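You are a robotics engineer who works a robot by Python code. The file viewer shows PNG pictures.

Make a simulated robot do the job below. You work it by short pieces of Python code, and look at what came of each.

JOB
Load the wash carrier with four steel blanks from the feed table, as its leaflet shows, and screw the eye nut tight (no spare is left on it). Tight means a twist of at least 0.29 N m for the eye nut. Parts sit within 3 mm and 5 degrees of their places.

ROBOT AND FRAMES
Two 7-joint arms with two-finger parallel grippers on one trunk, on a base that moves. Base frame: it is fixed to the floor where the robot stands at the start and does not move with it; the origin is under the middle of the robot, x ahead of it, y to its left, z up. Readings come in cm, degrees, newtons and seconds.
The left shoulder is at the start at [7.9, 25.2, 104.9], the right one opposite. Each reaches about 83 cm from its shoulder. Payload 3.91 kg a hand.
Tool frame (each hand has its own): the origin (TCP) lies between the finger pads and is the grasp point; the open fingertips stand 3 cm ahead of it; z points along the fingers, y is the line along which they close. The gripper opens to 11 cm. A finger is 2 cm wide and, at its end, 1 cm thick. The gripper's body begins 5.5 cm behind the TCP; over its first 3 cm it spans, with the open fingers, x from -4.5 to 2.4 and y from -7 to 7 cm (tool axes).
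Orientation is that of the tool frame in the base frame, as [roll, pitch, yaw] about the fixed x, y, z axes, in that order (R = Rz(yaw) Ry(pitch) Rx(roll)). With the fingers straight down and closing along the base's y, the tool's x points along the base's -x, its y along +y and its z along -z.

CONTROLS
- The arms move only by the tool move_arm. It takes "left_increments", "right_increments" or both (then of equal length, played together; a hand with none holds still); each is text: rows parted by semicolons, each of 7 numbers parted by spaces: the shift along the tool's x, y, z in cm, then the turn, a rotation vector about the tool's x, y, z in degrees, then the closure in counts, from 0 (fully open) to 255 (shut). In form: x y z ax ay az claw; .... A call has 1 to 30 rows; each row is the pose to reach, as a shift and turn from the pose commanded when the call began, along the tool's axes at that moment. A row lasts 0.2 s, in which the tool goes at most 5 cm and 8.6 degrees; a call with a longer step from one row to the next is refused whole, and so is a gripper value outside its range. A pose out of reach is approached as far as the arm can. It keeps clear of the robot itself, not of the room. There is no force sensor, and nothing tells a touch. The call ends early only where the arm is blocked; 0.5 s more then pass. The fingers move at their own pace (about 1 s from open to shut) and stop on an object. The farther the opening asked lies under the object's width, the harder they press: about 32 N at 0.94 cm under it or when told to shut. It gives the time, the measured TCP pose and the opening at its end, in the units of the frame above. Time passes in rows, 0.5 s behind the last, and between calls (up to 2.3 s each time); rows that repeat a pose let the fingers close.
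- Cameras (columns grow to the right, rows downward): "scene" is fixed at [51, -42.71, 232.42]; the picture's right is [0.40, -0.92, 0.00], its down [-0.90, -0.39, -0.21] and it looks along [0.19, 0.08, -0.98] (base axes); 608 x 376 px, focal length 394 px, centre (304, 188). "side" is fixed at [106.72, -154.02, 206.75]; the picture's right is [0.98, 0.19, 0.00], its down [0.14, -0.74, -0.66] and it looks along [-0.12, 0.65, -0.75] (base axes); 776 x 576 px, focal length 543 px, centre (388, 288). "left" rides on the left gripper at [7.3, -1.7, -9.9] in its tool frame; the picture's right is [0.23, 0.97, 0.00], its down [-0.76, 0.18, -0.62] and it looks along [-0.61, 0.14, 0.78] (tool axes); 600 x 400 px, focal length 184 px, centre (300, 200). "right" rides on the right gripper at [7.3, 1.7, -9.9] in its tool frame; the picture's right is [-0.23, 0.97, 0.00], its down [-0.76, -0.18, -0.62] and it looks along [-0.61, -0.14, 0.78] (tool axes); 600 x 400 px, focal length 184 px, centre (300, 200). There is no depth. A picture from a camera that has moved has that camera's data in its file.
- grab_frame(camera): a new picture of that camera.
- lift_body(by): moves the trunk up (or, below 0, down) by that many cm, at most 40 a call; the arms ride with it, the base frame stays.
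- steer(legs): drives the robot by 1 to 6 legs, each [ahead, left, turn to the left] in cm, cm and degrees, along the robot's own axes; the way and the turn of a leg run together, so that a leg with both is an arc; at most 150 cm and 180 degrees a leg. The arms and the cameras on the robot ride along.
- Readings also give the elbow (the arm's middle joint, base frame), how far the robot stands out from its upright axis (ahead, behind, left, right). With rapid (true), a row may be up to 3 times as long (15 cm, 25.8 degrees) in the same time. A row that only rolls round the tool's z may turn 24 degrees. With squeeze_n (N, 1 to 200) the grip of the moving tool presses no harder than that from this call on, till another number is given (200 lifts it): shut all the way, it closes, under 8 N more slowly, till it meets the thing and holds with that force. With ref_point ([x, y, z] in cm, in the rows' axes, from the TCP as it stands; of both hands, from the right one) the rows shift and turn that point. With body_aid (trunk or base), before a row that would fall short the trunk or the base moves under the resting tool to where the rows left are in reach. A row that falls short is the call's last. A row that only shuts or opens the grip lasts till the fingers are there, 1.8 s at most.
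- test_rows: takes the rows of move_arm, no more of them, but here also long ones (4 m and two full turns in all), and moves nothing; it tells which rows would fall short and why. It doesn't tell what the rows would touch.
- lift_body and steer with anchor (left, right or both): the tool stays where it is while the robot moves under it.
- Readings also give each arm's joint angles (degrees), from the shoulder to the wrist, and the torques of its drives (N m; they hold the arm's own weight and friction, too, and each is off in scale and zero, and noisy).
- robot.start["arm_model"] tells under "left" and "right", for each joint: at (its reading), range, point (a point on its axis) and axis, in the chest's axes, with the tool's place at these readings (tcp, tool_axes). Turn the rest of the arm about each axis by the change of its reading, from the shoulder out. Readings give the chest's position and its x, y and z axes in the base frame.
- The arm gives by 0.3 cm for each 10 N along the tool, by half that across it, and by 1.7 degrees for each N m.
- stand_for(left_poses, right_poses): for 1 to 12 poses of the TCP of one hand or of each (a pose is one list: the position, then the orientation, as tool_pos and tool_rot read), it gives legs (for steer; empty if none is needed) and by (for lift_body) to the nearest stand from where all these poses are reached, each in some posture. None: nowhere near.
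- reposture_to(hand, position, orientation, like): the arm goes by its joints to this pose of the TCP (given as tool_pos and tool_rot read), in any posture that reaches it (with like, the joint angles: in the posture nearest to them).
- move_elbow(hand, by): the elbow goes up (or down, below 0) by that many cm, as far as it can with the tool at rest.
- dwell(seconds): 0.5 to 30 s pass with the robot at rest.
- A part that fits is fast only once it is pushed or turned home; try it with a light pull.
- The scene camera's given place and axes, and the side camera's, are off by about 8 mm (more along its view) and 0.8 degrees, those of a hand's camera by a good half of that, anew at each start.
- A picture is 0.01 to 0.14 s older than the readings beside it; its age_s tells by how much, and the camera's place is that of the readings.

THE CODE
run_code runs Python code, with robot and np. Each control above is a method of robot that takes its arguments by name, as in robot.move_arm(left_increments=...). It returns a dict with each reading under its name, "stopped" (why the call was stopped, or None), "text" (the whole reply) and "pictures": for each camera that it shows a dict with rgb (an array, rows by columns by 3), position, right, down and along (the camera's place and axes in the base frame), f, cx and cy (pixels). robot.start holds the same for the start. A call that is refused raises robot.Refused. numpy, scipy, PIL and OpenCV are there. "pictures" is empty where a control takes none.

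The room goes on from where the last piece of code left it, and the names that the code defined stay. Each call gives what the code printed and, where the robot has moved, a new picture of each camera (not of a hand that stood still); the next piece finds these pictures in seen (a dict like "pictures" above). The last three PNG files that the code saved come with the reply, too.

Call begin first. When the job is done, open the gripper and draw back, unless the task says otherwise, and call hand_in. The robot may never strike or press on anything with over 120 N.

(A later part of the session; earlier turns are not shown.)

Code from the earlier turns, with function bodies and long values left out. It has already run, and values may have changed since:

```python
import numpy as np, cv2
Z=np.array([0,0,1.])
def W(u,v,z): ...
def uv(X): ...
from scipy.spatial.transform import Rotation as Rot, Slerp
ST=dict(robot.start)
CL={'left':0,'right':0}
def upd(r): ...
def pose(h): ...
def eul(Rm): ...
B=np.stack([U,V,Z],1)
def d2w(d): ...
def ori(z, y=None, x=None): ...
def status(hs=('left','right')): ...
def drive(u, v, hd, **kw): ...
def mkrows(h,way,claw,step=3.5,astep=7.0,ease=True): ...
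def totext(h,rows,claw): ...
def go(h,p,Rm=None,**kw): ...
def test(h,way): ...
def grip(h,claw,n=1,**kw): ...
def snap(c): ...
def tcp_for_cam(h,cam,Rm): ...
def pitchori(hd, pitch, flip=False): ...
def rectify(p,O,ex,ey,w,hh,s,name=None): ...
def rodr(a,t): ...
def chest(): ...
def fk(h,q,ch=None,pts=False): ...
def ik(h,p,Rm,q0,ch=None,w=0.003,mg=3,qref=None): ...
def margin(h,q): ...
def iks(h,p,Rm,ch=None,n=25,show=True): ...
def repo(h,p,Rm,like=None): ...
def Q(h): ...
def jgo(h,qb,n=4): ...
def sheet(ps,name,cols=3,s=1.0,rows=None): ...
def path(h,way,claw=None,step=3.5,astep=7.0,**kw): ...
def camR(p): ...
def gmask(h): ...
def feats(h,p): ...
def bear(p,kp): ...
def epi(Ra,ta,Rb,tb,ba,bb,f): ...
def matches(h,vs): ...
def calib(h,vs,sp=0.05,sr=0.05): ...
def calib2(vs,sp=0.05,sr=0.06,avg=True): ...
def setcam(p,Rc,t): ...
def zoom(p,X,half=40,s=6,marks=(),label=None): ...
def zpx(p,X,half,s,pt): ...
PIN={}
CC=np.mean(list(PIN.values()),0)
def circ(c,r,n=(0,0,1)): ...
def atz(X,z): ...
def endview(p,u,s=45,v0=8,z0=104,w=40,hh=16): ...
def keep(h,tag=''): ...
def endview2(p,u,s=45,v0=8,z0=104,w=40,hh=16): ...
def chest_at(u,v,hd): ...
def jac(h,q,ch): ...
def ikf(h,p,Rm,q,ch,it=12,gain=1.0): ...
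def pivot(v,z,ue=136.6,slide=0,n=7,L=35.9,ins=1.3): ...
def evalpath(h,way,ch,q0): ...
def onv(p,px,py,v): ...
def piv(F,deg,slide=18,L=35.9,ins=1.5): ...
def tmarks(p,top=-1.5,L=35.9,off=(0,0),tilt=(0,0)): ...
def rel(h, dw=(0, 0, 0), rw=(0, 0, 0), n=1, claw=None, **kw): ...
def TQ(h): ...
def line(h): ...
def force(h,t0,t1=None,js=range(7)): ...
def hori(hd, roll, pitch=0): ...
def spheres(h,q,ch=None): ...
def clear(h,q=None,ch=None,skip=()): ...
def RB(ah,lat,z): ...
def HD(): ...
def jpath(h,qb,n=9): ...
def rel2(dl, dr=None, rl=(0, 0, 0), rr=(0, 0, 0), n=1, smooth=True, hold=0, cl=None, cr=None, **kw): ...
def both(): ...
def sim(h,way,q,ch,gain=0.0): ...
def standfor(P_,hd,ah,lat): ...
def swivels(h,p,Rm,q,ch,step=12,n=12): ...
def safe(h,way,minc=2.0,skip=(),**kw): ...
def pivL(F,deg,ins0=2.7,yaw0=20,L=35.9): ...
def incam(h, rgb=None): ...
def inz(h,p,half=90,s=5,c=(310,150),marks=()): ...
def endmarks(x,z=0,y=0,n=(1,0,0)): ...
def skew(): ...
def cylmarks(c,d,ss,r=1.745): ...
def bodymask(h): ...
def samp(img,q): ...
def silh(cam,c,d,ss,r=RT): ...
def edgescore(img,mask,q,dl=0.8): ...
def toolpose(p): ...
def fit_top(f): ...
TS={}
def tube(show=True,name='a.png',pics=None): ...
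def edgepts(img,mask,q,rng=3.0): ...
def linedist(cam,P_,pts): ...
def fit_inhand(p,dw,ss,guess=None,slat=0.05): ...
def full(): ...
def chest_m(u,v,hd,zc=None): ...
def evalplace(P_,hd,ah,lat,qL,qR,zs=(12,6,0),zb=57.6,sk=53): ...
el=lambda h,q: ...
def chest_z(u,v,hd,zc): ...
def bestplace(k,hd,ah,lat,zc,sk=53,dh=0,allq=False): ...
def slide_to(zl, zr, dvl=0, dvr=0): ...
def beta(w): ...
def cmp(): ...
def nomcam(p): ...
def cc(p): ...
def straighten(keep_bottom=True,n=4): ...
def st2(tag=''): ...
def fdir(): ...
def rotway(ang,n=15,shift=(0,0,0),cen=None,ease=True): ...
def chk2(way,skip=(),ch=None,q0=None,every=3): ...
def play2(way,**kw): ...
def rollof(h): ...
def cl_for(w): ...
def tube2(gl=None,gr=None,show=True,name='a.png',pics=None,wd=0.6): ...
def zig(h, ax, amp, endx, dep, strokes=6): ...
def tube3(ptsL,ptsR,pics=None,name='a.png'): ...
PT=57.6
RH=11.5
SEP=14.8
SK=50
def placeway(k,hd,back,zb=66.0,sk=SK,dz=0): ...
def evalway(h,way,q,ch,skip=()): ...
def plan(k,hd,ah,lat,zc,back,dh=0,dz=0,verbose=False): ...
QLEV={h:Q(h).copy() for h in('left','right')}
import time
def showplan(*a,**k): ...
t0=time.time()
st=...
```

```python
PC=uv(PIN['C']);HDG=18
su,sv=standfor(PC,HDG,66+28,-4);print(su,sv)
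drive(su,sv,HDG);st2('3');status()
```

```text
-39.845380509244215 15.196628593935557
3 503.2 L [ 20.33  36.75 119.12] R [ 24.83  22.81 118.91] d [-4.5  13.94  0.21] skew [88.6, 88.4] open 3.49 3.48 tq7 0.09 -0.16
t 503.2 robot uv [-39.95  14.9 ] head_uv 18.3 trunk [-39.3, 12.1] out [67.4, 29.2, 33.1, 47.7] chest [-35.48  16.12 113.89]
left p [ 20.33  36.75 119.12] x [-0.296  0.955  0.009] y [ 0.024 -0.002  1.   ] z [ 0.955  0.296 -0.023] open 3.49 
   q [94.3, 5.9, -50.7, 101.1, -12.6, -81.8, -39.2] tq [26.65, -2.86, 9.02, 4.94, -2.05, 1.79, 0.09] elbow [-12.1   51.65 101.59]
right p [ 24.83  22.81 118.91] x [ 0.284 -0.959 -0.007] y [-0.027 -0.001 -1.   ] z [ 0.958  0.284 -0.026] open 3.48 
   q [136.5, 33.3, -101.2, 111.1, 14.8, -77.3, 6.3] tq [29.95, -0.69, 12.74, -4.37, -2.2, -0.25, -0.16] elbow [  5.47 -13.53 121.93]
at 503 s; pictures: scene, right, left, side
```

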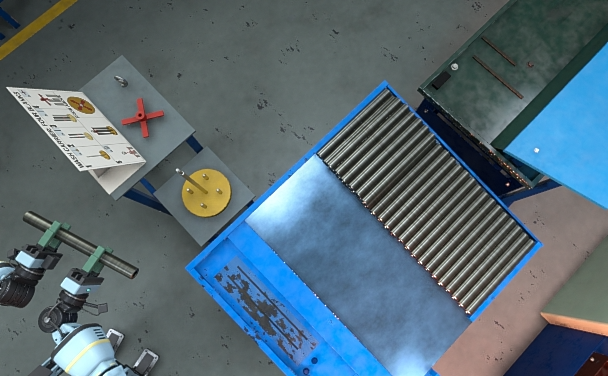

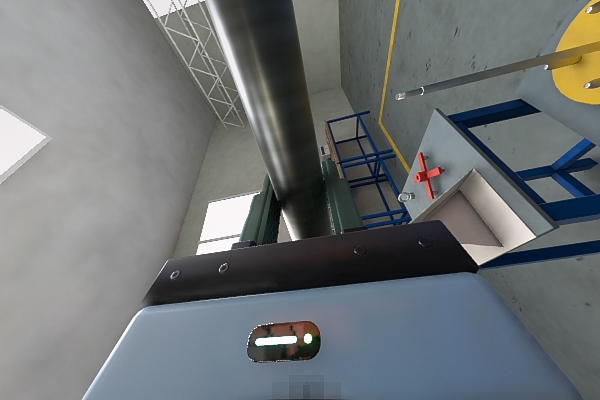

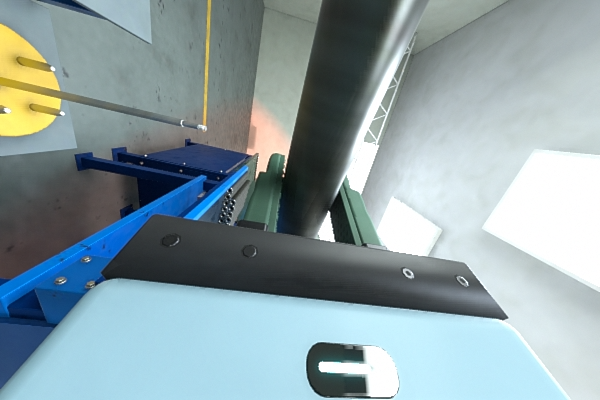

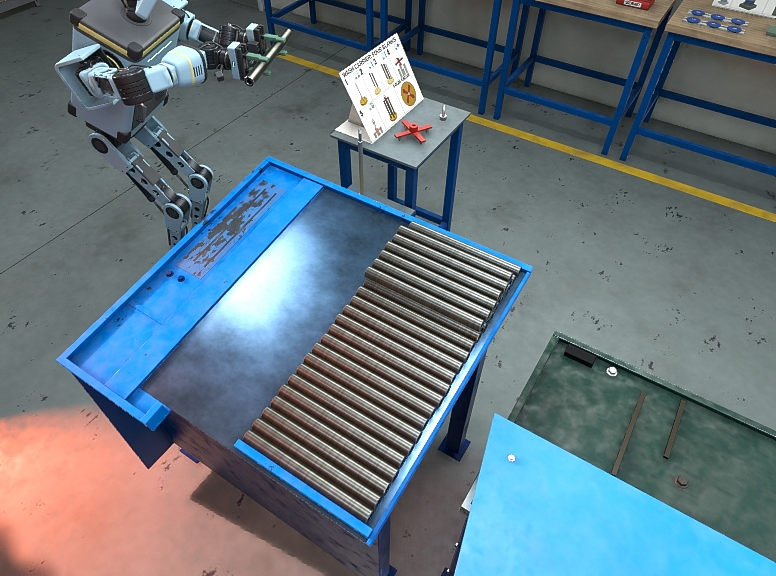

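```python
DEP={'left':0.3,'right':0.6}
def levelposes(c,hd,sep=None,sk=0,t=0):
    a=np.radians(hd);f=np.array([np.cos(a),np.sin(a),0]);l=np.array([-np.sin(a),np.cos(a),0]);zz=np.array([0,0,1.])
    d=l*np.cos(np.radians(t))+zz*np.sin(np.radians(t));sep=sep or np.linalg.norm(pose('left')[0]-pose('right')[0])
    return {h:(W(*(np.array(c)+sg*sep/2*d-DEP[h]*f)),hori(hd,r0-sg*sk-t)) for h,sg,r0 in(('left',1,90),('right',-1,270))}
def interp2(tg,n,ease=True):
    ts=np.arange(1,n+1)/n
    if ease and n>3: ts=0.5*(ts*ts*(3-2*ts))+0.5*ts
    out={}
    for h in tg:
        p0,R0=pose(h);rv=Rot.from_matrix(R0.T@tg[h][1]).as_rotvec()
        out[h]=[(p0+(tg[h][0]-p0)*t,R0@Rot.from_rotvec(rv*t).as_matrix()) for t in ts]
    return out
def test2(w): return robot.test_rows(**{h+'_increments':totext(h,w[h],CL[h]) for h in w})['text']
o,st,ch=showplan('C',18,66,-4,113,18,verbose=True)
c=uv(RB(48,-4,84.9));print(c)
w=interp2(levelposes(c,HD()),20);chk2(w);print(test2(w))
```

```text
left elbow z 98 (7.1, 'fore', 'leaf0') 11 mg 0 e 0.7 [  96.   13. -121.  111.  -27. -109.   24.]
left elbow z 96 (5.6, 'fore', 'leaf0') 11 mg 0 e 0.7 [  90.   16. -114.  111.  -33. -106.   18.]
left elbow z 93 (4.7, 'fore', 'leaf0') 11 mg 0 e 0.5 [  83.   18. -107.  111.  -39. -101.   12.]
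left elbow z 90 (4.2, 'fore', 'leaf0') 11 mg 0 e 0.0 [ 76.  20. -99. 111. -45. -97.   6.]
left elbow z 88 (4.3, 'fore', 'leaf0') 11 mg 2 e 0.0 [ 69.  21. -92. 111. -50. -91.   1.]
left elbow z 85 (4.9, 'fore', 'leaf0') 11 mg 6 e 0.0 [ 61.  20. -84. 111. -54. -85.  -4.]
left elbow z 83 (6.2, 'fore', 'leaf0') 11 mg 11 e 0.0 [ 54.  19. -76. 111. -58. -79.  -8.]
left elbow z 82 (7.3, 'fore', 'upper') 13 mg 16 e 0.0 [ 47.  17. -68. 111. -62. -72. -12.]
left elbow z 80 (7.2, 'fore', 'upper') 13 mg 17 e 0.0 [ 40.  14. -60. 111. -66. -65. -16.]
left elbow z 79 (7.4, 'fore', 'upper') 13 mg 11 e 0.0 [ 33.   9. -53. 111. -69. -57. -19.]
left elbow z 79 (7.7, 'body', 'rod') 11 mg 7 e 0.0 [ 27.   4. -46. 111. -72. -49. -23.]
left elbow z 79 (7.7, 'body', 'rod') 11 mg 2 e 0.0 [ 22.  -2. -40. 111. -75. -41. -26.]
left elbow z 80 (7.7, 'body', 'rod') 11 mg 0 e 0.5 [ 17.  -8. -34. 111. -78. -32. -30.]
left elbow z 81 (7.7, 'body', 'rod') 11 mg 0 e 1.8 [ 12. -15. -28. 111. -80. -24. -33.]
right elbow z 102 (-0.7, 'upper', 'feed') 6 mg 1 e 0.0 [ 102.   23. -130.  119.  -29. -109.   31.]
right elbow z 99 (-0.8, 'upper', 'feed') 5 mg 4 e 0.0 [  96.   27. -123.  119.  -34. -105.   25.]
right elbow z 97 (-0.6, 'upper', 'feed') 4 mg 8 e 0.0 [  89.   31. -115.  119.  -39. -101.   19.]
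right elbow z 94 (-0.4, 'upper', 'feed') 2 mg 13 e 0.0 [  82.   33. -107.  119.  -44.  -96.   13.]
right elbow z 92 (0.6, 'upper', 'feed') 2 mg 18 e 0.0 [ 74.  34. -98. 119. -48. -91.   9.]
right elbow z 89 (2.9, 'upper', 'feed') 2 mg 21 e 0.0 [ 67.  35. -89. 119. -51. -86.   4.]
right elbow z 87 (4.9, 'cam', 'low') 13 mg 20 e 0.0 [ 59.  34. -81. 119. -54. -80.  -0.]
right elbow z 85 (4.9, 'cam', 'low') 13 mg 20 e 0.0 [ 51.  33. -72. 119. -57. -75.  -4.]
right elbow z 83 (4.9, 'cam', 'low') 13 mg 19 e 0.0 [ 44.  30. -63. 119. -59. -68.  -8.]
right elbow z 82 (4.9, 'cam', 'low') 13 mg 18 e 0.0 [ 37.  26. -55. 119. -61. -62. -12.]
('C', 18, 66, -4, 113, 18) {'verbose': True} (np.float64(-13.2), np.float64(23.8)) [('left', np.float64(9.4), (7.2, 'fore', 'upper'), 13, 17, 80), ('right', np.float64(8.9), (4.9, 'cam', 'low'), 13, 20, 87)]
[ 6.88 26.17 84.9 ]
left minclear (27.0, 'body', 'leaf0') margin 28 err 0.0 end q [ 55.  20. -78. 110. -58. -80.  -6.] end p [ 4.3  33.03 84.9 ] elbow [-29.81  53.42  84.5 ]
right minclear (24.1, 'body', 'feed') margin 7 err 0.0 end q [  99.   23. -128.  118.  -31. -108.   30.] end p [ 8.61 19.03 84.9 ] elbow [  5.38  -8.55 101.23]
every row is in reach
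at 503 s; pictures: scene, side
```

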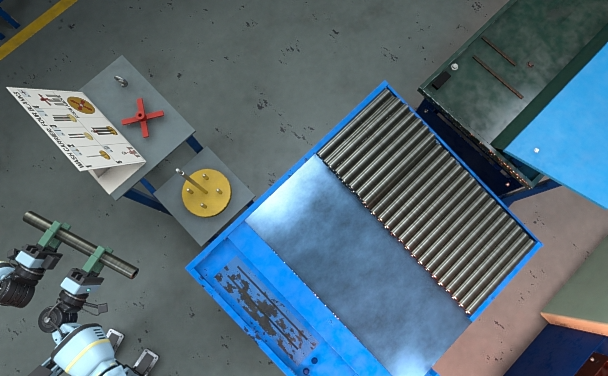

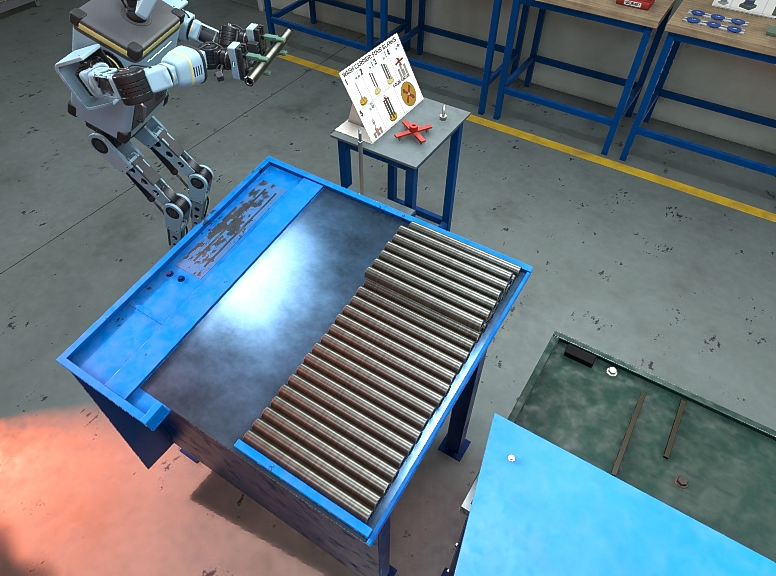

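```python
upd(robot.move_elbow(hand='right',by=-18));st2('elbow');print(Q('right'),uv(ST['right_elbow']))
c=uv(RB(48,-4,84.9))
w=interp2(levelposes(c,HD()),22);chk2(w)
play2(w);st2('down');status()
```

```text
elbow 504.9 L [ 20.46  36.68 118.99] R [ 24.88  22.77 118.79] d [-4.42 13.91  0.2 ] skew [88.5, 88.2] open 3.49 3.48 tq7 0.08 -0.17
[ 99.   26.5 -55.9 111.1  -0.8 -81.7 -29.3] [  6.19  -9.82 104.73]
left minclear (26.9, 'body', 'leaf0') margin 28 err 0.0 end q [ 55.  20. -78. 109. -58. -80.  -5.] end p [ 4.3  33.01 84.9 ] elbow [-29.8   53.4   84.55]
right minclear (24.1, 'body', 'feed') margin 19 err 0.0 end q [ 59.  34. -83. 117. -55. -82.   2.] end p [ 8.6  19.05 84.9 ] elbow [ -5.85 -17.39  88.27]
down 509.7 L [ 4.17 33.01 85.01] R [ 8.78 19.04 84.98] d [-4.61 13.97  0.03] skew [89.7, 89.7] open 3.49 3.48 tq7 -0.12 0.03
t 509.7 robot uv [-39.95  14.9 ] head_uv 18.3 trunk [-39.3, 12.1] out [50.7, 29.3, 39.7, 47.8] chest [-35.32  16.24 113.77]
left p [ 4.17 33.01 85.01] x [-0.316  0.949 -0.003] y [0.002 0.004 1.   ] z [ 0.949  0.316 -0.003] open 3.49 
   q [54.2, 19.4, -77.3, 110.0, -58.2, -80.1, -6.2] tq [14.25, -5.16, 6.09, 8.96, -2.07, 0.53, -0.12] elbow [-29.88  53.27  84.08]
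right p [ 8.78 19.04 84.98] x [ 0.312 -0.95   0.005] y [ 0.002 -0.005 -1.   ] z [0.95  0.312 0.   ] open 3.48 
   q [59.1, 33.9, -82.4, 118.0, -54.7, -81.4, 1.2] tq [19.6, -1.5, 8.61, 11.91, -2.54, 0.69, 0.03] elbow [ -6.2  -17.58  88.5 ]
at 510 s; pictures: scene, right, left, side
```

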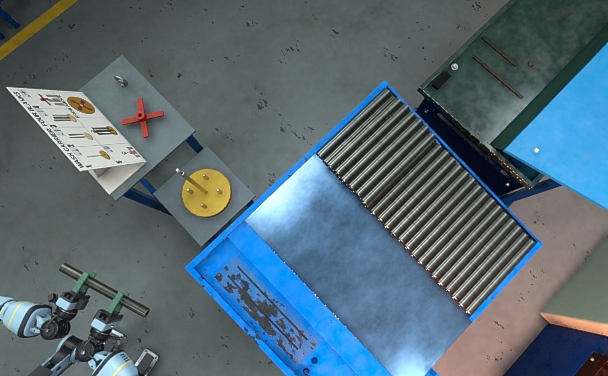

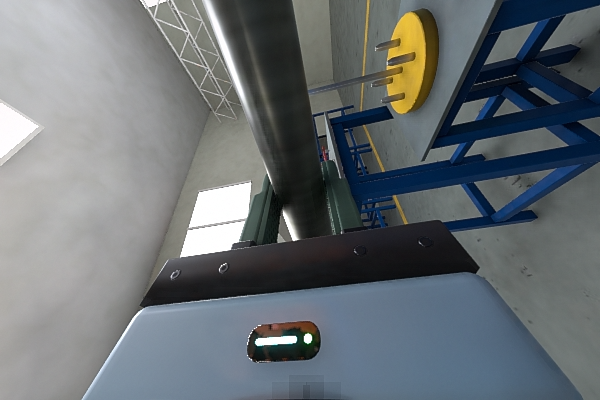

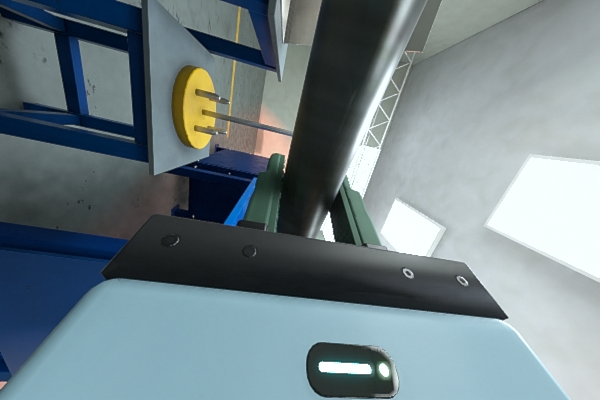

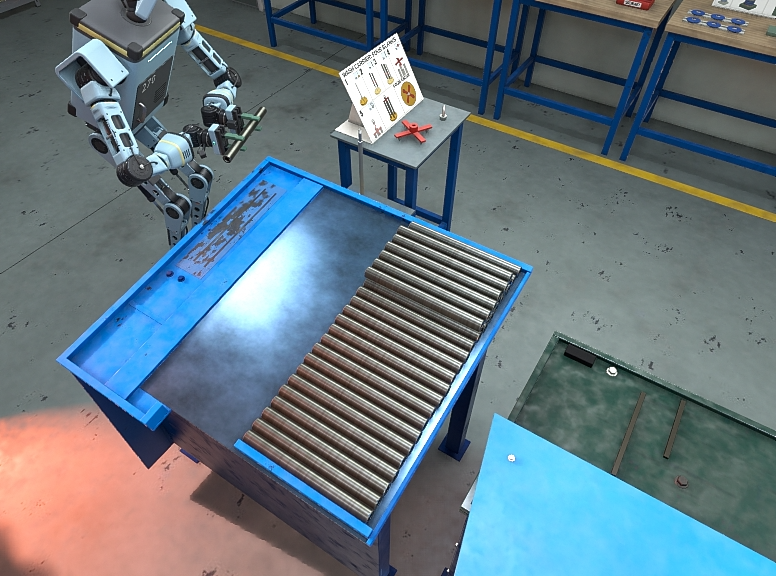

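```python
upd(robot.move_elbow(hand='left',by=-2.3));upd(robot.move_elbow(hand='right',by=-2.0));print(Q('left'),Q('right'))
su,sv=standfor(PC,HDG,66,-4)
drive(su,sv,HDG);st2('stand');status()
def pinmarks():
    m=[]
    for k in 'ABCD':
        m+=[circ(PIN[k],0.4,Z),circ(PIN[k]-Z*(63.65-PT),0.8,Z)]
    return m+[circ(np.array([CC[0],CC[1],PT]),11,Z)]
a,b=keep('left'),keep('right')
cen=np.array([CC[0],CC[1],61.])
sheet([zoom(a,cen,75,5,marks=pinmarks()),zoom(b,cen,75,5,marks=pinmarks())],'a.png',cols=2)
```

```text
[ 47.1  17.4 -69.7 109.8 -62.1 -73.5 -10. ] [ 50.9  32.4 -73.2 117.8 -57.8 -74.9  -2.8]
stand 513.5 L [29.99 41.39 84.79] R [34.6  27.52 84.97] d [-4.61 13.87 -0.18] skew [89.9, 89.9] open 3.49 3.48 tq7 -0.07 0.04
t 513.5 robot uv [-13.98  23.52] head_uv 17.9 trunk [-39.3, 12.1] out [50.7, 29.2, 38.9, 47.6] chest [ -9.65  24.8  114.02]
left p [29.99 41.39 84.79] x [-0.316  0.949 -0.002] y [0.001 0.002 1.   ] z [ 0.949  0.316 -0.002] open 3.49 
   q [47.1, 17.3, -69.7, 109.7, -62.3, -73.6, -9.8] tq [13.84, -5.89, 4.43, 9.89, -2.13, 1.06, -0.07] elbow [-6.71 59.98 82.78]
right p [34.6  27.52 84.97] x [ 0.312 -0.95   0.002] y [ 0.002 -0.001 -1.   ] z [0.95  0.312 0.002] open 3.48 
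   q [50.9, 32.5, -73.2, 117.7, -57.9, -74.9, -2.7] tq [19.16, -2.37, 7.51, 12.7, -2.39, 1.02, 0.04] elbow [16.6  -9.44 86.  ]
at 513 s; pictures: scene, right, left, side, a.png
```

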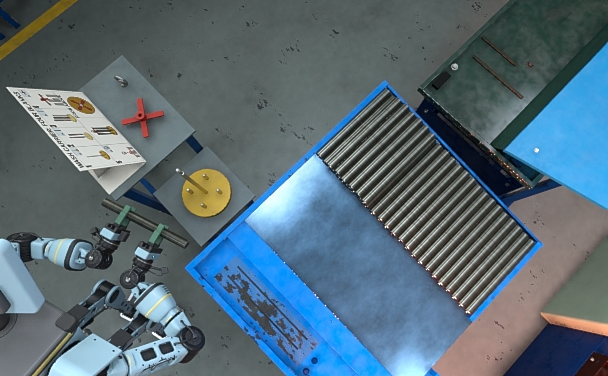

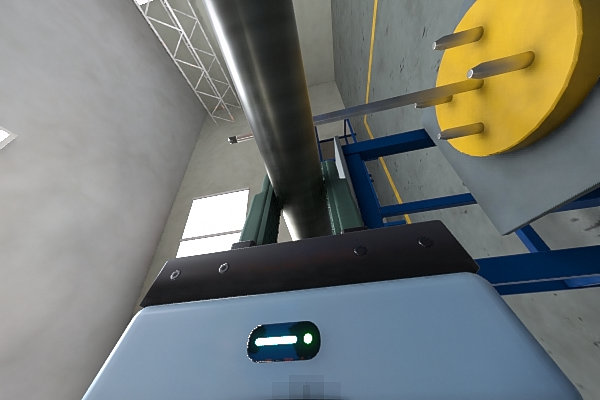

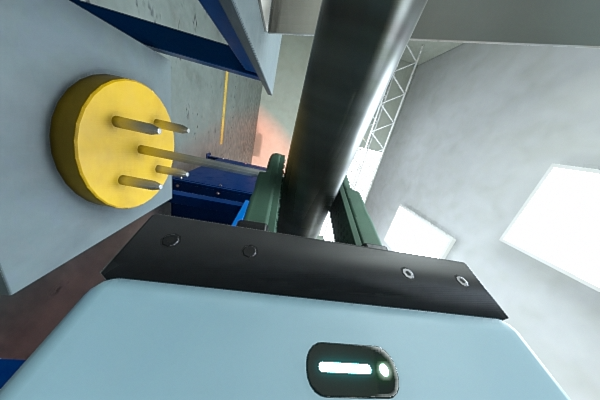

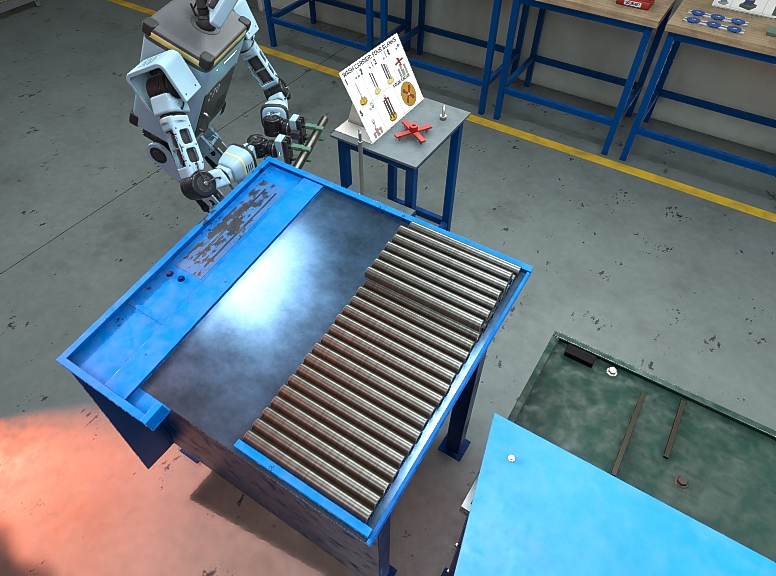

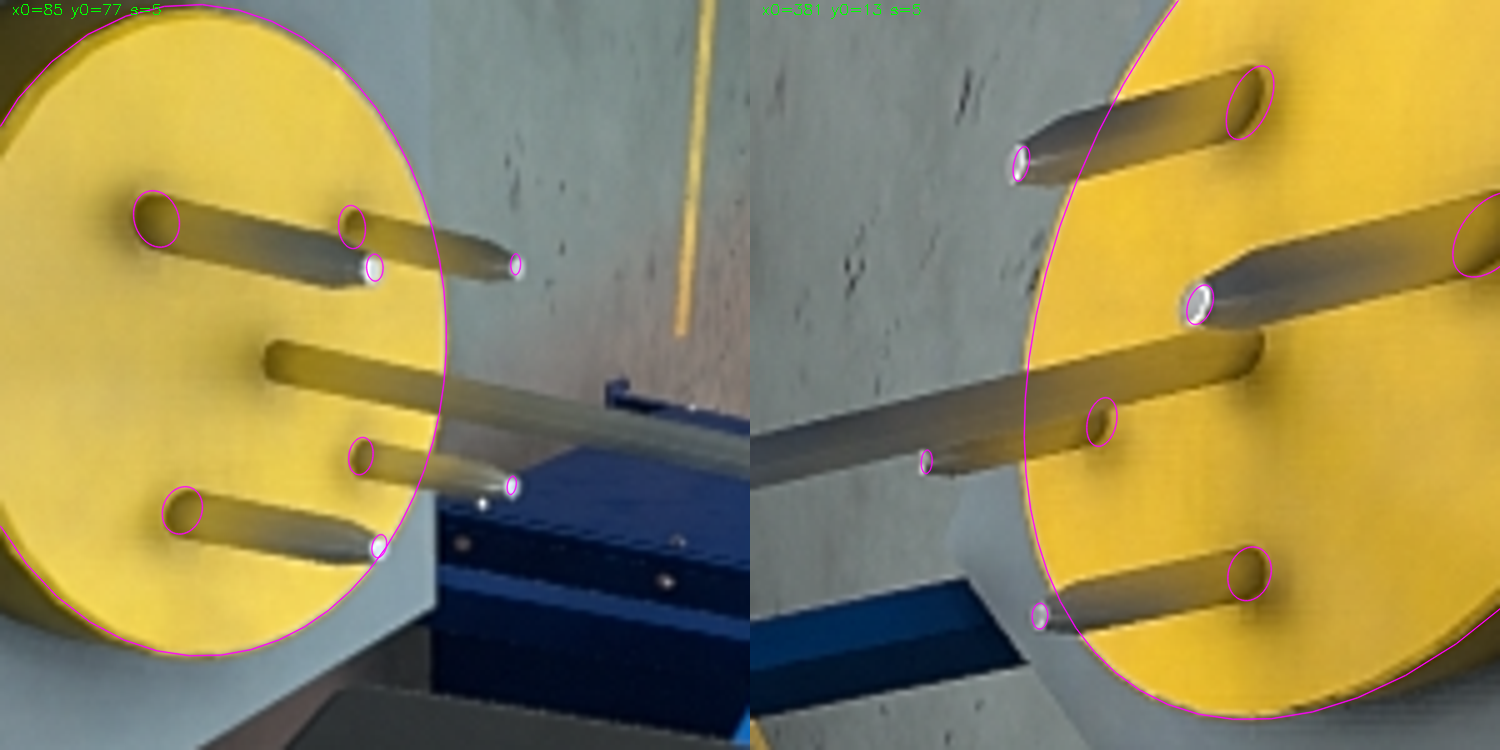

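```python
f_=B.T@fdir()
rel2((0,0,0),rl=f_*55,rr=-f_*55,n=14,hold=2);st2('twist');print(rollof('left'),rollof('right'))
tube2(0.3,0.6,wd=1.0)
status()
w=rotway(90,n=18,shift=(0,0,2.0));chk2(w);print(test2(w))
```

```text
twist 516.8 L [30.04 41.4  84.99] R [34.56 27.55 85.02] d [-4.52 13.85 -0.03] skew [42.1, 41.7] open 7.44 7.44 tq7 -3.87 -3.54
42.09995659012122 -41.69995665591816
t 516.8 depth L 0.1 R 0.3 top above L 9.67 dir [-0.319  0.948 -0.007] bottom [38.49 16.54 85.12] open 7.44 7.44
t 516.8 robot uv [-13.94  23.53] head_uv 17.9 trunk [-39.3, 12.1] out [50.7, 29.3, 39.5, 47.6] chest [ -9.47  24.83 113.77]
left p [30.04 41.4  84.99] x [-0.212  0.636  0.742] y [ 0.233 -0.705  0.67 ] z [0.949 0.314 0.001] open 7.44 
   q [54.1, 19.1, -77.4, 109.9, -58.7, -80.2, -54.4] tq [14.17, -0.9, 5.21, 5.83, -2.92, 0.15, -3.87] elbow [-4.19 61.56 84.09]
right p [34.56 27.55 85.02] x [ 0.204 -0.633  0.747] y [ 0.231 -0.71  -0.665] z [0.951 0.309 0.001] open 7.44 
   q [58.4, 33.5, -81.6, 118.0, -54.9, -81.1, -47.7] tq [20.01, 1.98, 7.56, 5.87, -2.97, -0.54, -3.54] elbow [19.73 -9.04 87.93]
left minclear (9.7, 'body', 'upper') margin 14 err 0.0 end q [  77.    8.  -90.  112.  -41. -101. -147.] end p [32.3  34.49 94.29] elbow [ 8.07 58.68 91.22]
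right minclear (9.5, 'cam', 'feed') margin 26 err 0.0 end q [ 45.  18. -71. 102. -67. -71.  41.] end p [32.29 34.46 79.72] elbow [12.71 -2.18 82.14]
every row is in reach
at 517 s; pictures: scene, right, left, side, a.png
```

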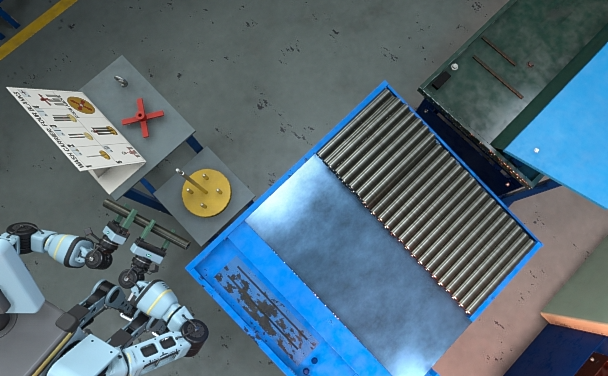

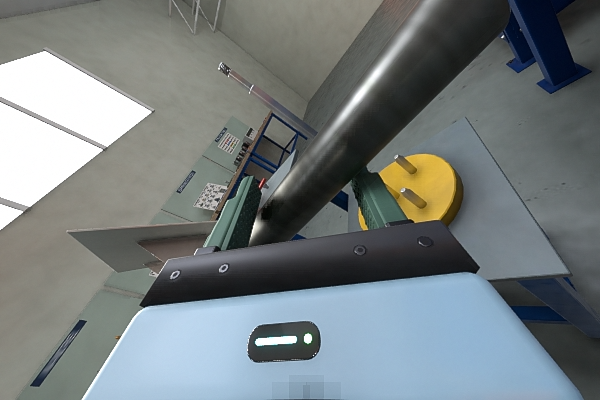

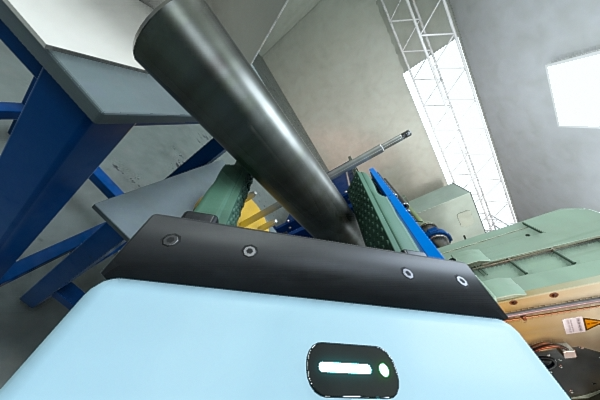

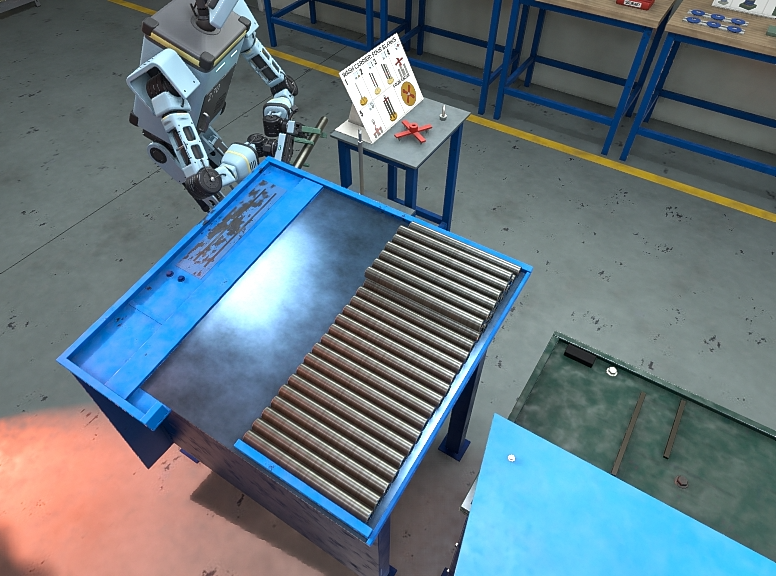

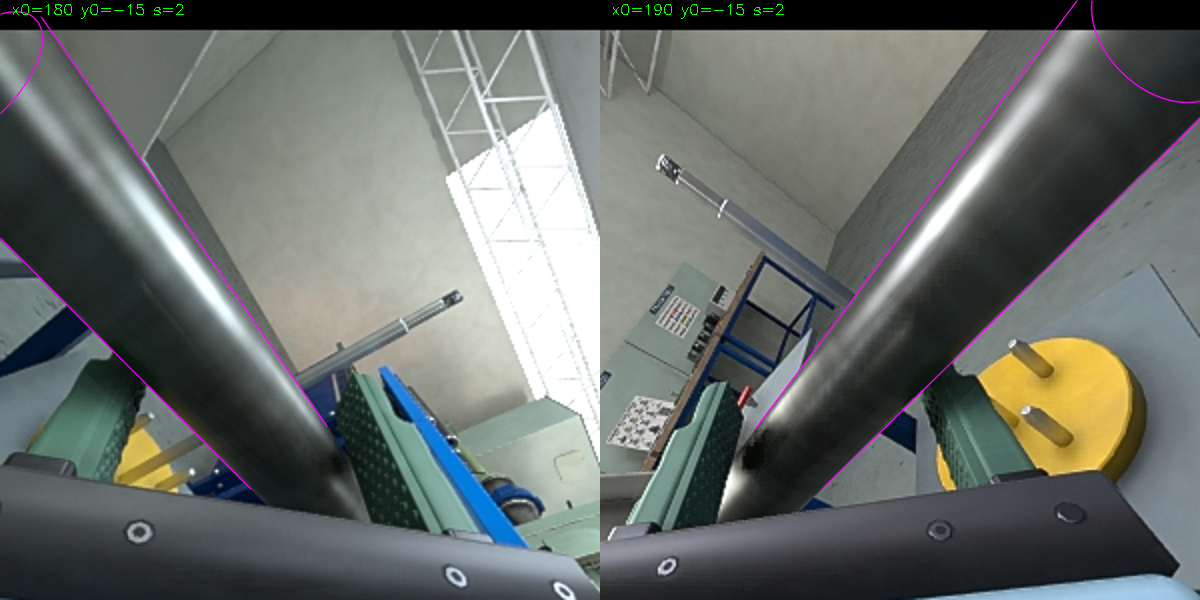

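```python
def rotway(ang,n=15,shift=(0,0,0),cen=None,ease=True,pw=1):
    f=fdir();P={h:pose(h) for h in('left','right')}
    c=(P['left'][0]+P['right'][0])/2 if cen is None else cen
    ts=np.arange(1,n+1)/n
    if ease: ts=0.7*(ts*ts*(3-2*ts))+0.3*ts
    out={}
    for h in P:
        out[h]=[]
        for t in ts:
            Rr=Rot.from_rotvec(f*np.radians(ang*t)).as_matrix()
            out[h].append((c+Rr@(P[h][0]-c)+B@np.array(shift,float)*t**pw,Rr@P[h][1]))
    return out
f_=B.T@fdir();mid=uv((pose('left')[0]+pose('right')[0])/2)
tgt=np.array([PC[0],PC[1],0])-10*f_;sh=np.array([tgt[0]-mid[0],tgt[1]-mid[1],2.3]);print(sh)
w=rotway(90.4,n=20,shift=sh,pw=1.5);chk2(w)
play2(w);st2('up')
for h in w: print(h,'err',(uv(pose(h)[0])-uv(w[h][-1][0])).round(2),(B.T@Rot.from_matrix(pose(h)[1]@w[h][-1][1].T).as_rotvec(degrees=True)).round(1))
TS['d']=Z.copy();tube();status()
```

```text
[8.98757014 2.85490341 2.3       ]
left minclear (9.7, 'body', 'upper') margin 26 err 0.0 end q [  84.    8.  -86.   98.  -33.  -88. -141.] end p [41.31 37.3  94.59] elbow [10.41 59.47 94.52]
right minclear (8.8, 'cam', 'feed') margin 26 err 0.0 end q [ 54.  13. -66.  88. -62. -62.  44.] end p [41.26 37.36 80.02] elbow [16.47  1.56 83.75]
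up 521.3 L [41.76 36.37 93.58] R [41.54 36.81 79.26] d [ 0.22 -0.44 14.32] skew [49.2, 47.9] open 7.27 7.81 tq7 -3.39 -3.35
left err [ 0.45 -0.93 -1.01] [ 0.9  0.2 -0.1]
right err [ 0.28 -0.55 -0.76] [-0.1  0.3  0.2]
t 521.3 inhand L [ 0.01  0.12  0.01 -0.01 -0.01] R [ 0.02  0.33  0.01  0.01 -0.02] top above L 8.27 tilt deg (u,v) [ 0.74 -2.16] bottom [41.57 37.45 65.94] open 7.27 7.81
t 521.3 robot uv [-13.94  23.53] head_uv 17.9 trunk [-39.3, 12.1] out [60.2, 29.3, 32.0, 38.0] chest [ -9.46  24.82 113.8 ]
left p [41.76 36.37 93.58] x [ 0.231 -0.721  0.653] y [ 0.205 -0.621 -0.757] z [0.951 0.309 0.004] open 7.27 
   q [82.8, 5.8, -86.6, 94.7, -34.7, -87.1, -141.3] tq [22.49, -5.61, 6.78, 4.52, -2.61, 0.62, -3.39] elbow [10.48 58.56 93.99]
right p [41.54 36.81 79.26] x [ 0.227 -0.706 -0.67 ] y [-0.217  0.635 -0.742] z [ 0.95   0.313 -0.009] open 7.81 
   q [53.5, 14.1, -66.1, 87.7, -62.0, -61.3, 45.6] tq [24.13, -3.27, 4.18, 9.14, -3.57, 0.52, -3.35] elbow [16.25  1.07 83.52]
at 521 s; pictures: scene, right, left, side, a.png
```

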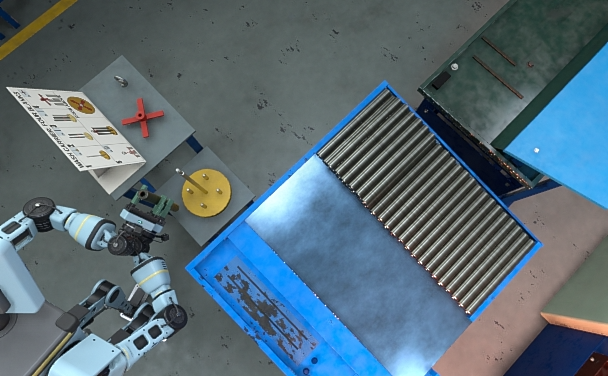

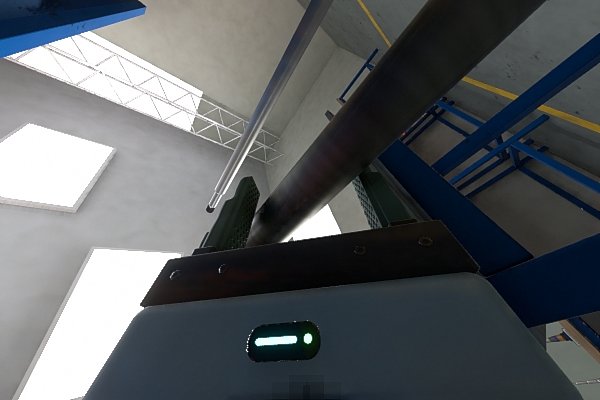

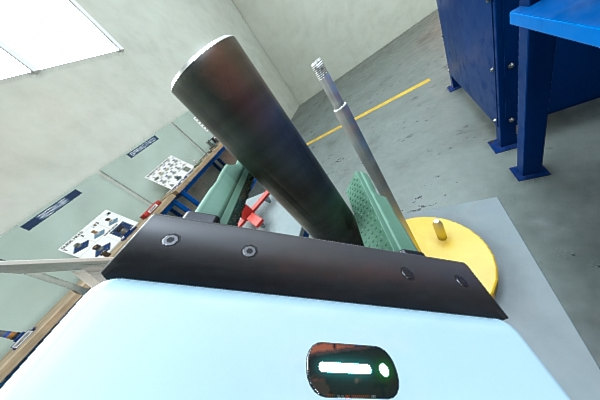

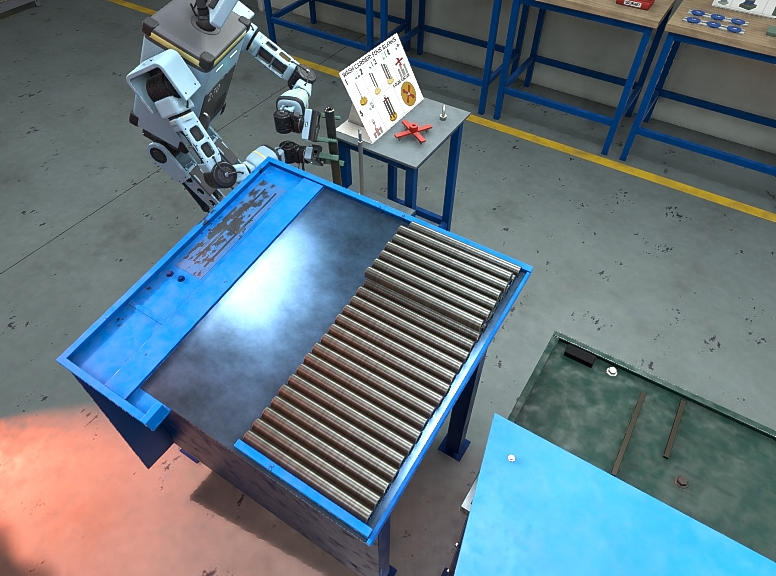

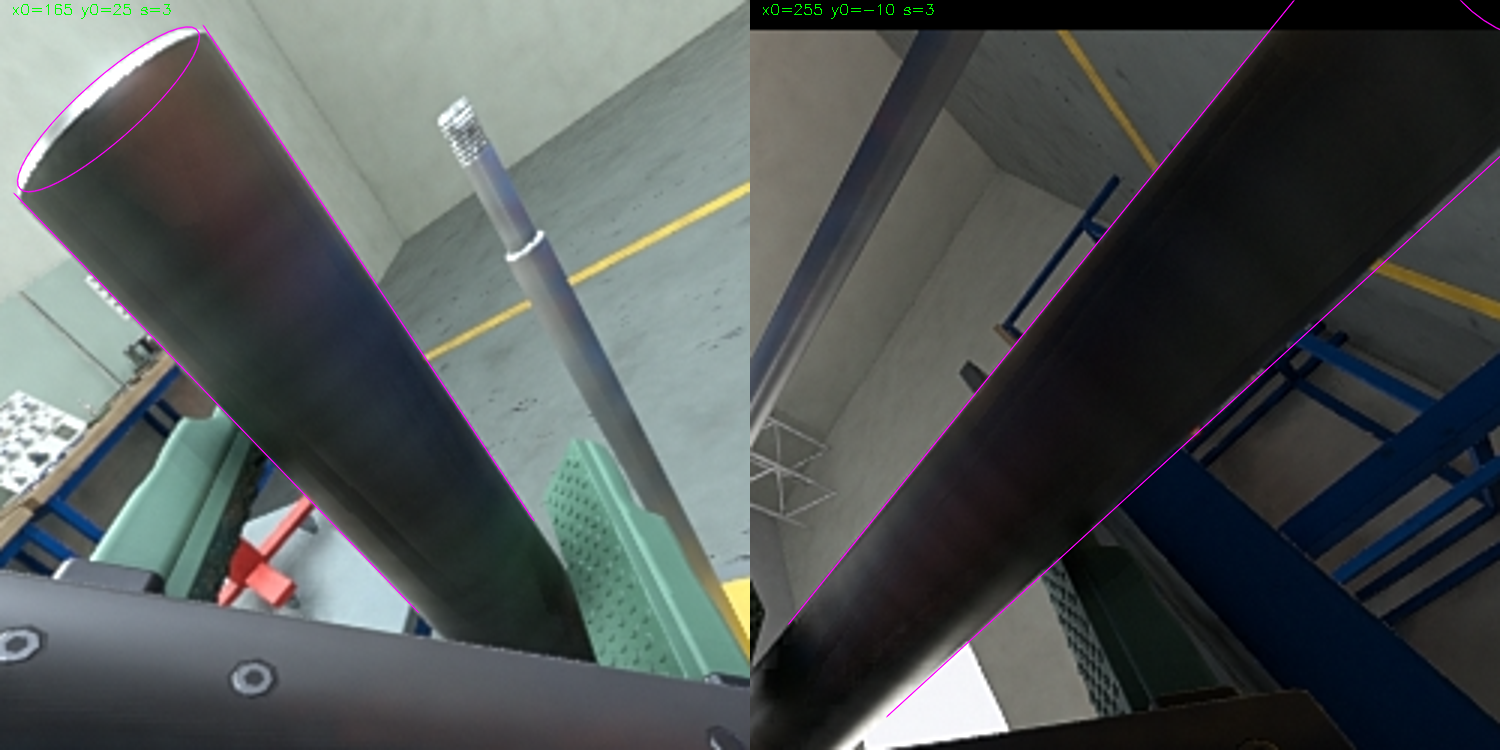

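```python
DL={'left':6.3,'right':-6.4}
def relc(dl,dr=None,n=4,hold=0,tw=0):
    # shifts in uvz, given in the commanded (wound-up) tool axes; tw: extra twist of both
    dr=dl if dr is None else dr;ts=np.arange(1,n+1)/n
    if n>3: ts=0.6*(ts*ts*(3-2*ts))+0.4*ts
    ts=list(ts)+[1.0]*hold;txt={}
    for h,dw,sg in(('left',dl,1),('right',dr,-1)):
        R0=pose(h)[1]@Rot.from_euler('z',DL[h],degrees=True).as_matrix();d=R0.T@B@np.array(dw,float)
        txt[h+'_increments']='; '.join('%.3f %.3f %.3f 0 0 %.3f %d'%(*(d*t),sg*tw*t,CL[h]) for t in ts)
    return upd(robot.move_arm(**txt))
def axerr(k):
    P_=B.T@PIN[k];o=[]
    for h,f in(('left','fl'),('right','fr')):
        p,Rm=pose(h);w_=B.T@(p+Rm@TS[f]['c']);o.append(np.array([P_[0]-w_[0],P_[1]-w_[1],0]))
    return o
el,er=axerr('C');print(el,er)
relc(el+[0,0,0.4],er+[0,0,0.4],n=10);st2('over')
tube();el,er=axerr('C');print('err L',el.round(2),'R',er.round(2),'pin',PC)
```

```text
[8.92148912 4.01883347 0.        ] [8.94077341 3.5028491  0.        ]
over 523.6 L [50.61 40.1  93.89] R [50.33 40.26 79.74] d [ 0.28 -0.16 14.15] skew [49.1, 48.2] open 7.52 7.54 tq7 -3.6 -3.22
t 523.6 inhand L [ 0.02  0.06  0.01 -0.02 -0.01] R [ 0.02  0.2   0.01 -0.02 -0.02] top above L 6.29 tilt deg (u,v) [ 0.66 -0.59] bottom [50.35 40.53 64.28] open 7.52 7.54
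err L [0.12 0.31 0.  ] R [0.27 0.1  0.  ] pin [50.79 40.44 63.73]
at 524 s; pictures: scene, right, left, side, a.png
```

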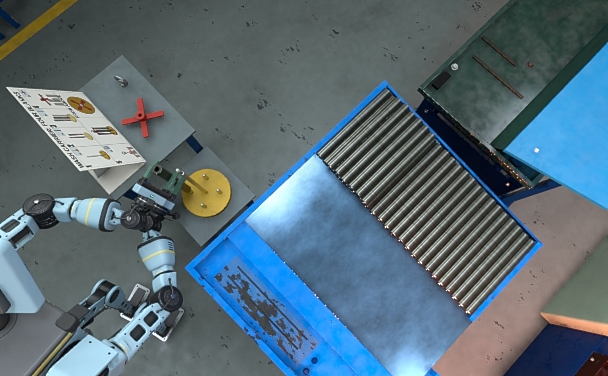

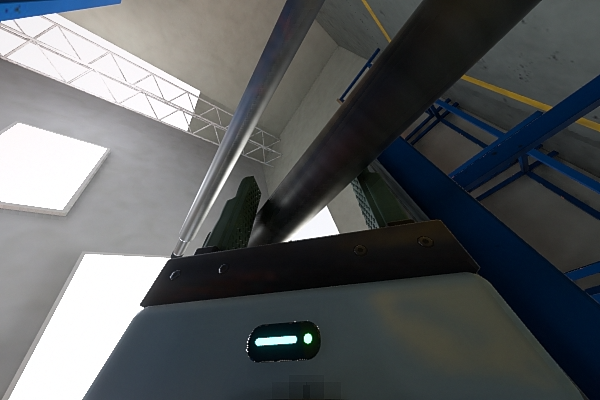

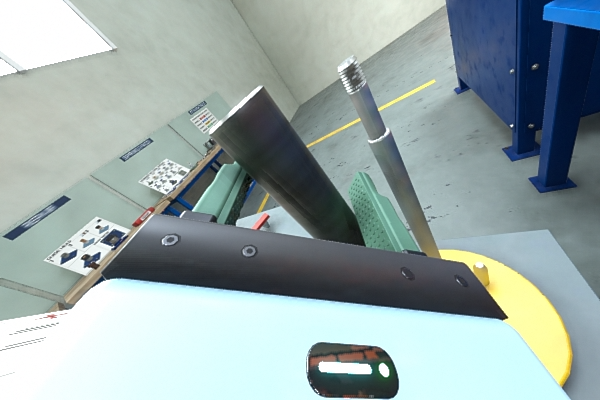

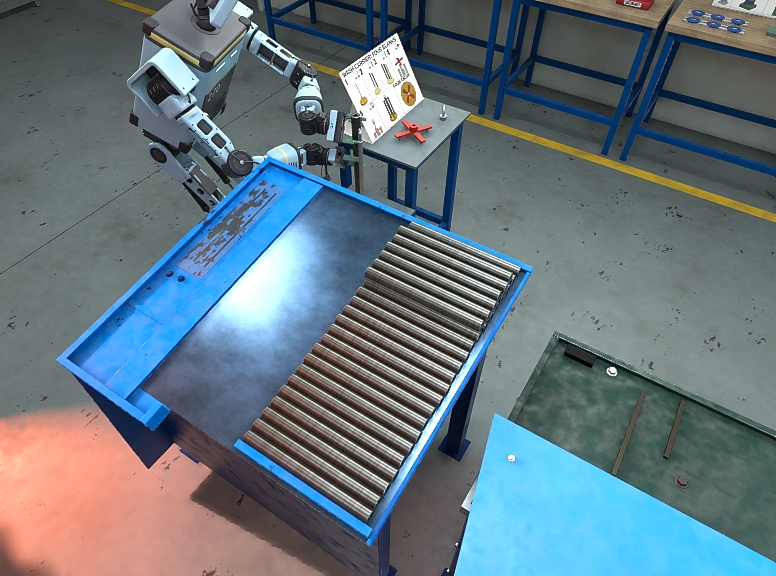

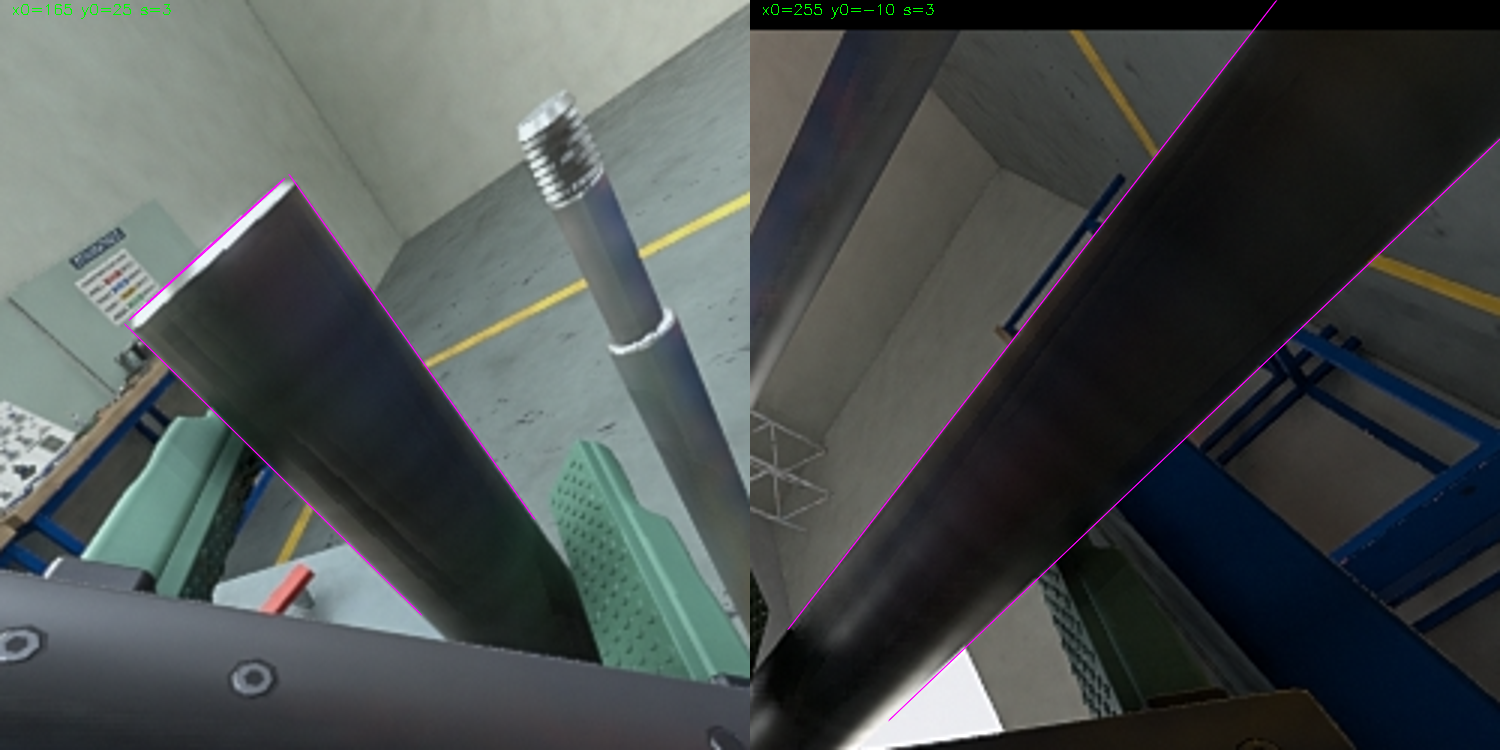

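```python
def rowsc(seq):
    # seq: list of (dl,dr,tw) cumulative, uvz
    txt={}
    for i,(h,sg) in enumerate((('left',1),('right',-1))):
        R0=pose(h)[1]@Rot.from_euler('z',DL[h],degrees=True).as_matrix()
        txt[h+'_increments']='; '.join('%.3f %.3f %.3f 0 0 %.3f %d'%(*(R0.T@B@np.array(s[i],float)),sg*s[2],CL[h]) for s in seq)
    return upd(robot.move_arm(**txt))
rowsc([(el*a+[0,0,z],er*a+[0,0,z],0) for a,z in((0.8,0),(1.1,-0.15),(1.1,-0.6),(1.05,-1.3),(1,-2.1),(1,-2.7),(1,-3.0))]);st2('in')
tube();el,er=axerr('C');print('err L',el.round(2),'R',er.round(2))
```

```text
in 525.2 L [50.76 40.58 90.85] R [50.69 40.54 76.7 ] d [ 0.07  0.04 14.15] skew [48.8, 48.7] open 7.65 7.46 tq7 -3.7 -3.14
t 525.2 inhand L [ 0.02  0.07  0.01 -0.02 -0.01] R [ 0.02  0.13  0.01 -0.01 -0.02] top above L 5.99 tilt deg (u,v) [0.5  0.03] bottom [50.53 40.58 60.99] open 7.65 7.46
err L [-0.03 -0.17  0.  ] R [-0.02 -0.16  0.  ]
at 525 s; pictures: scene, right, left, side, a.png
```

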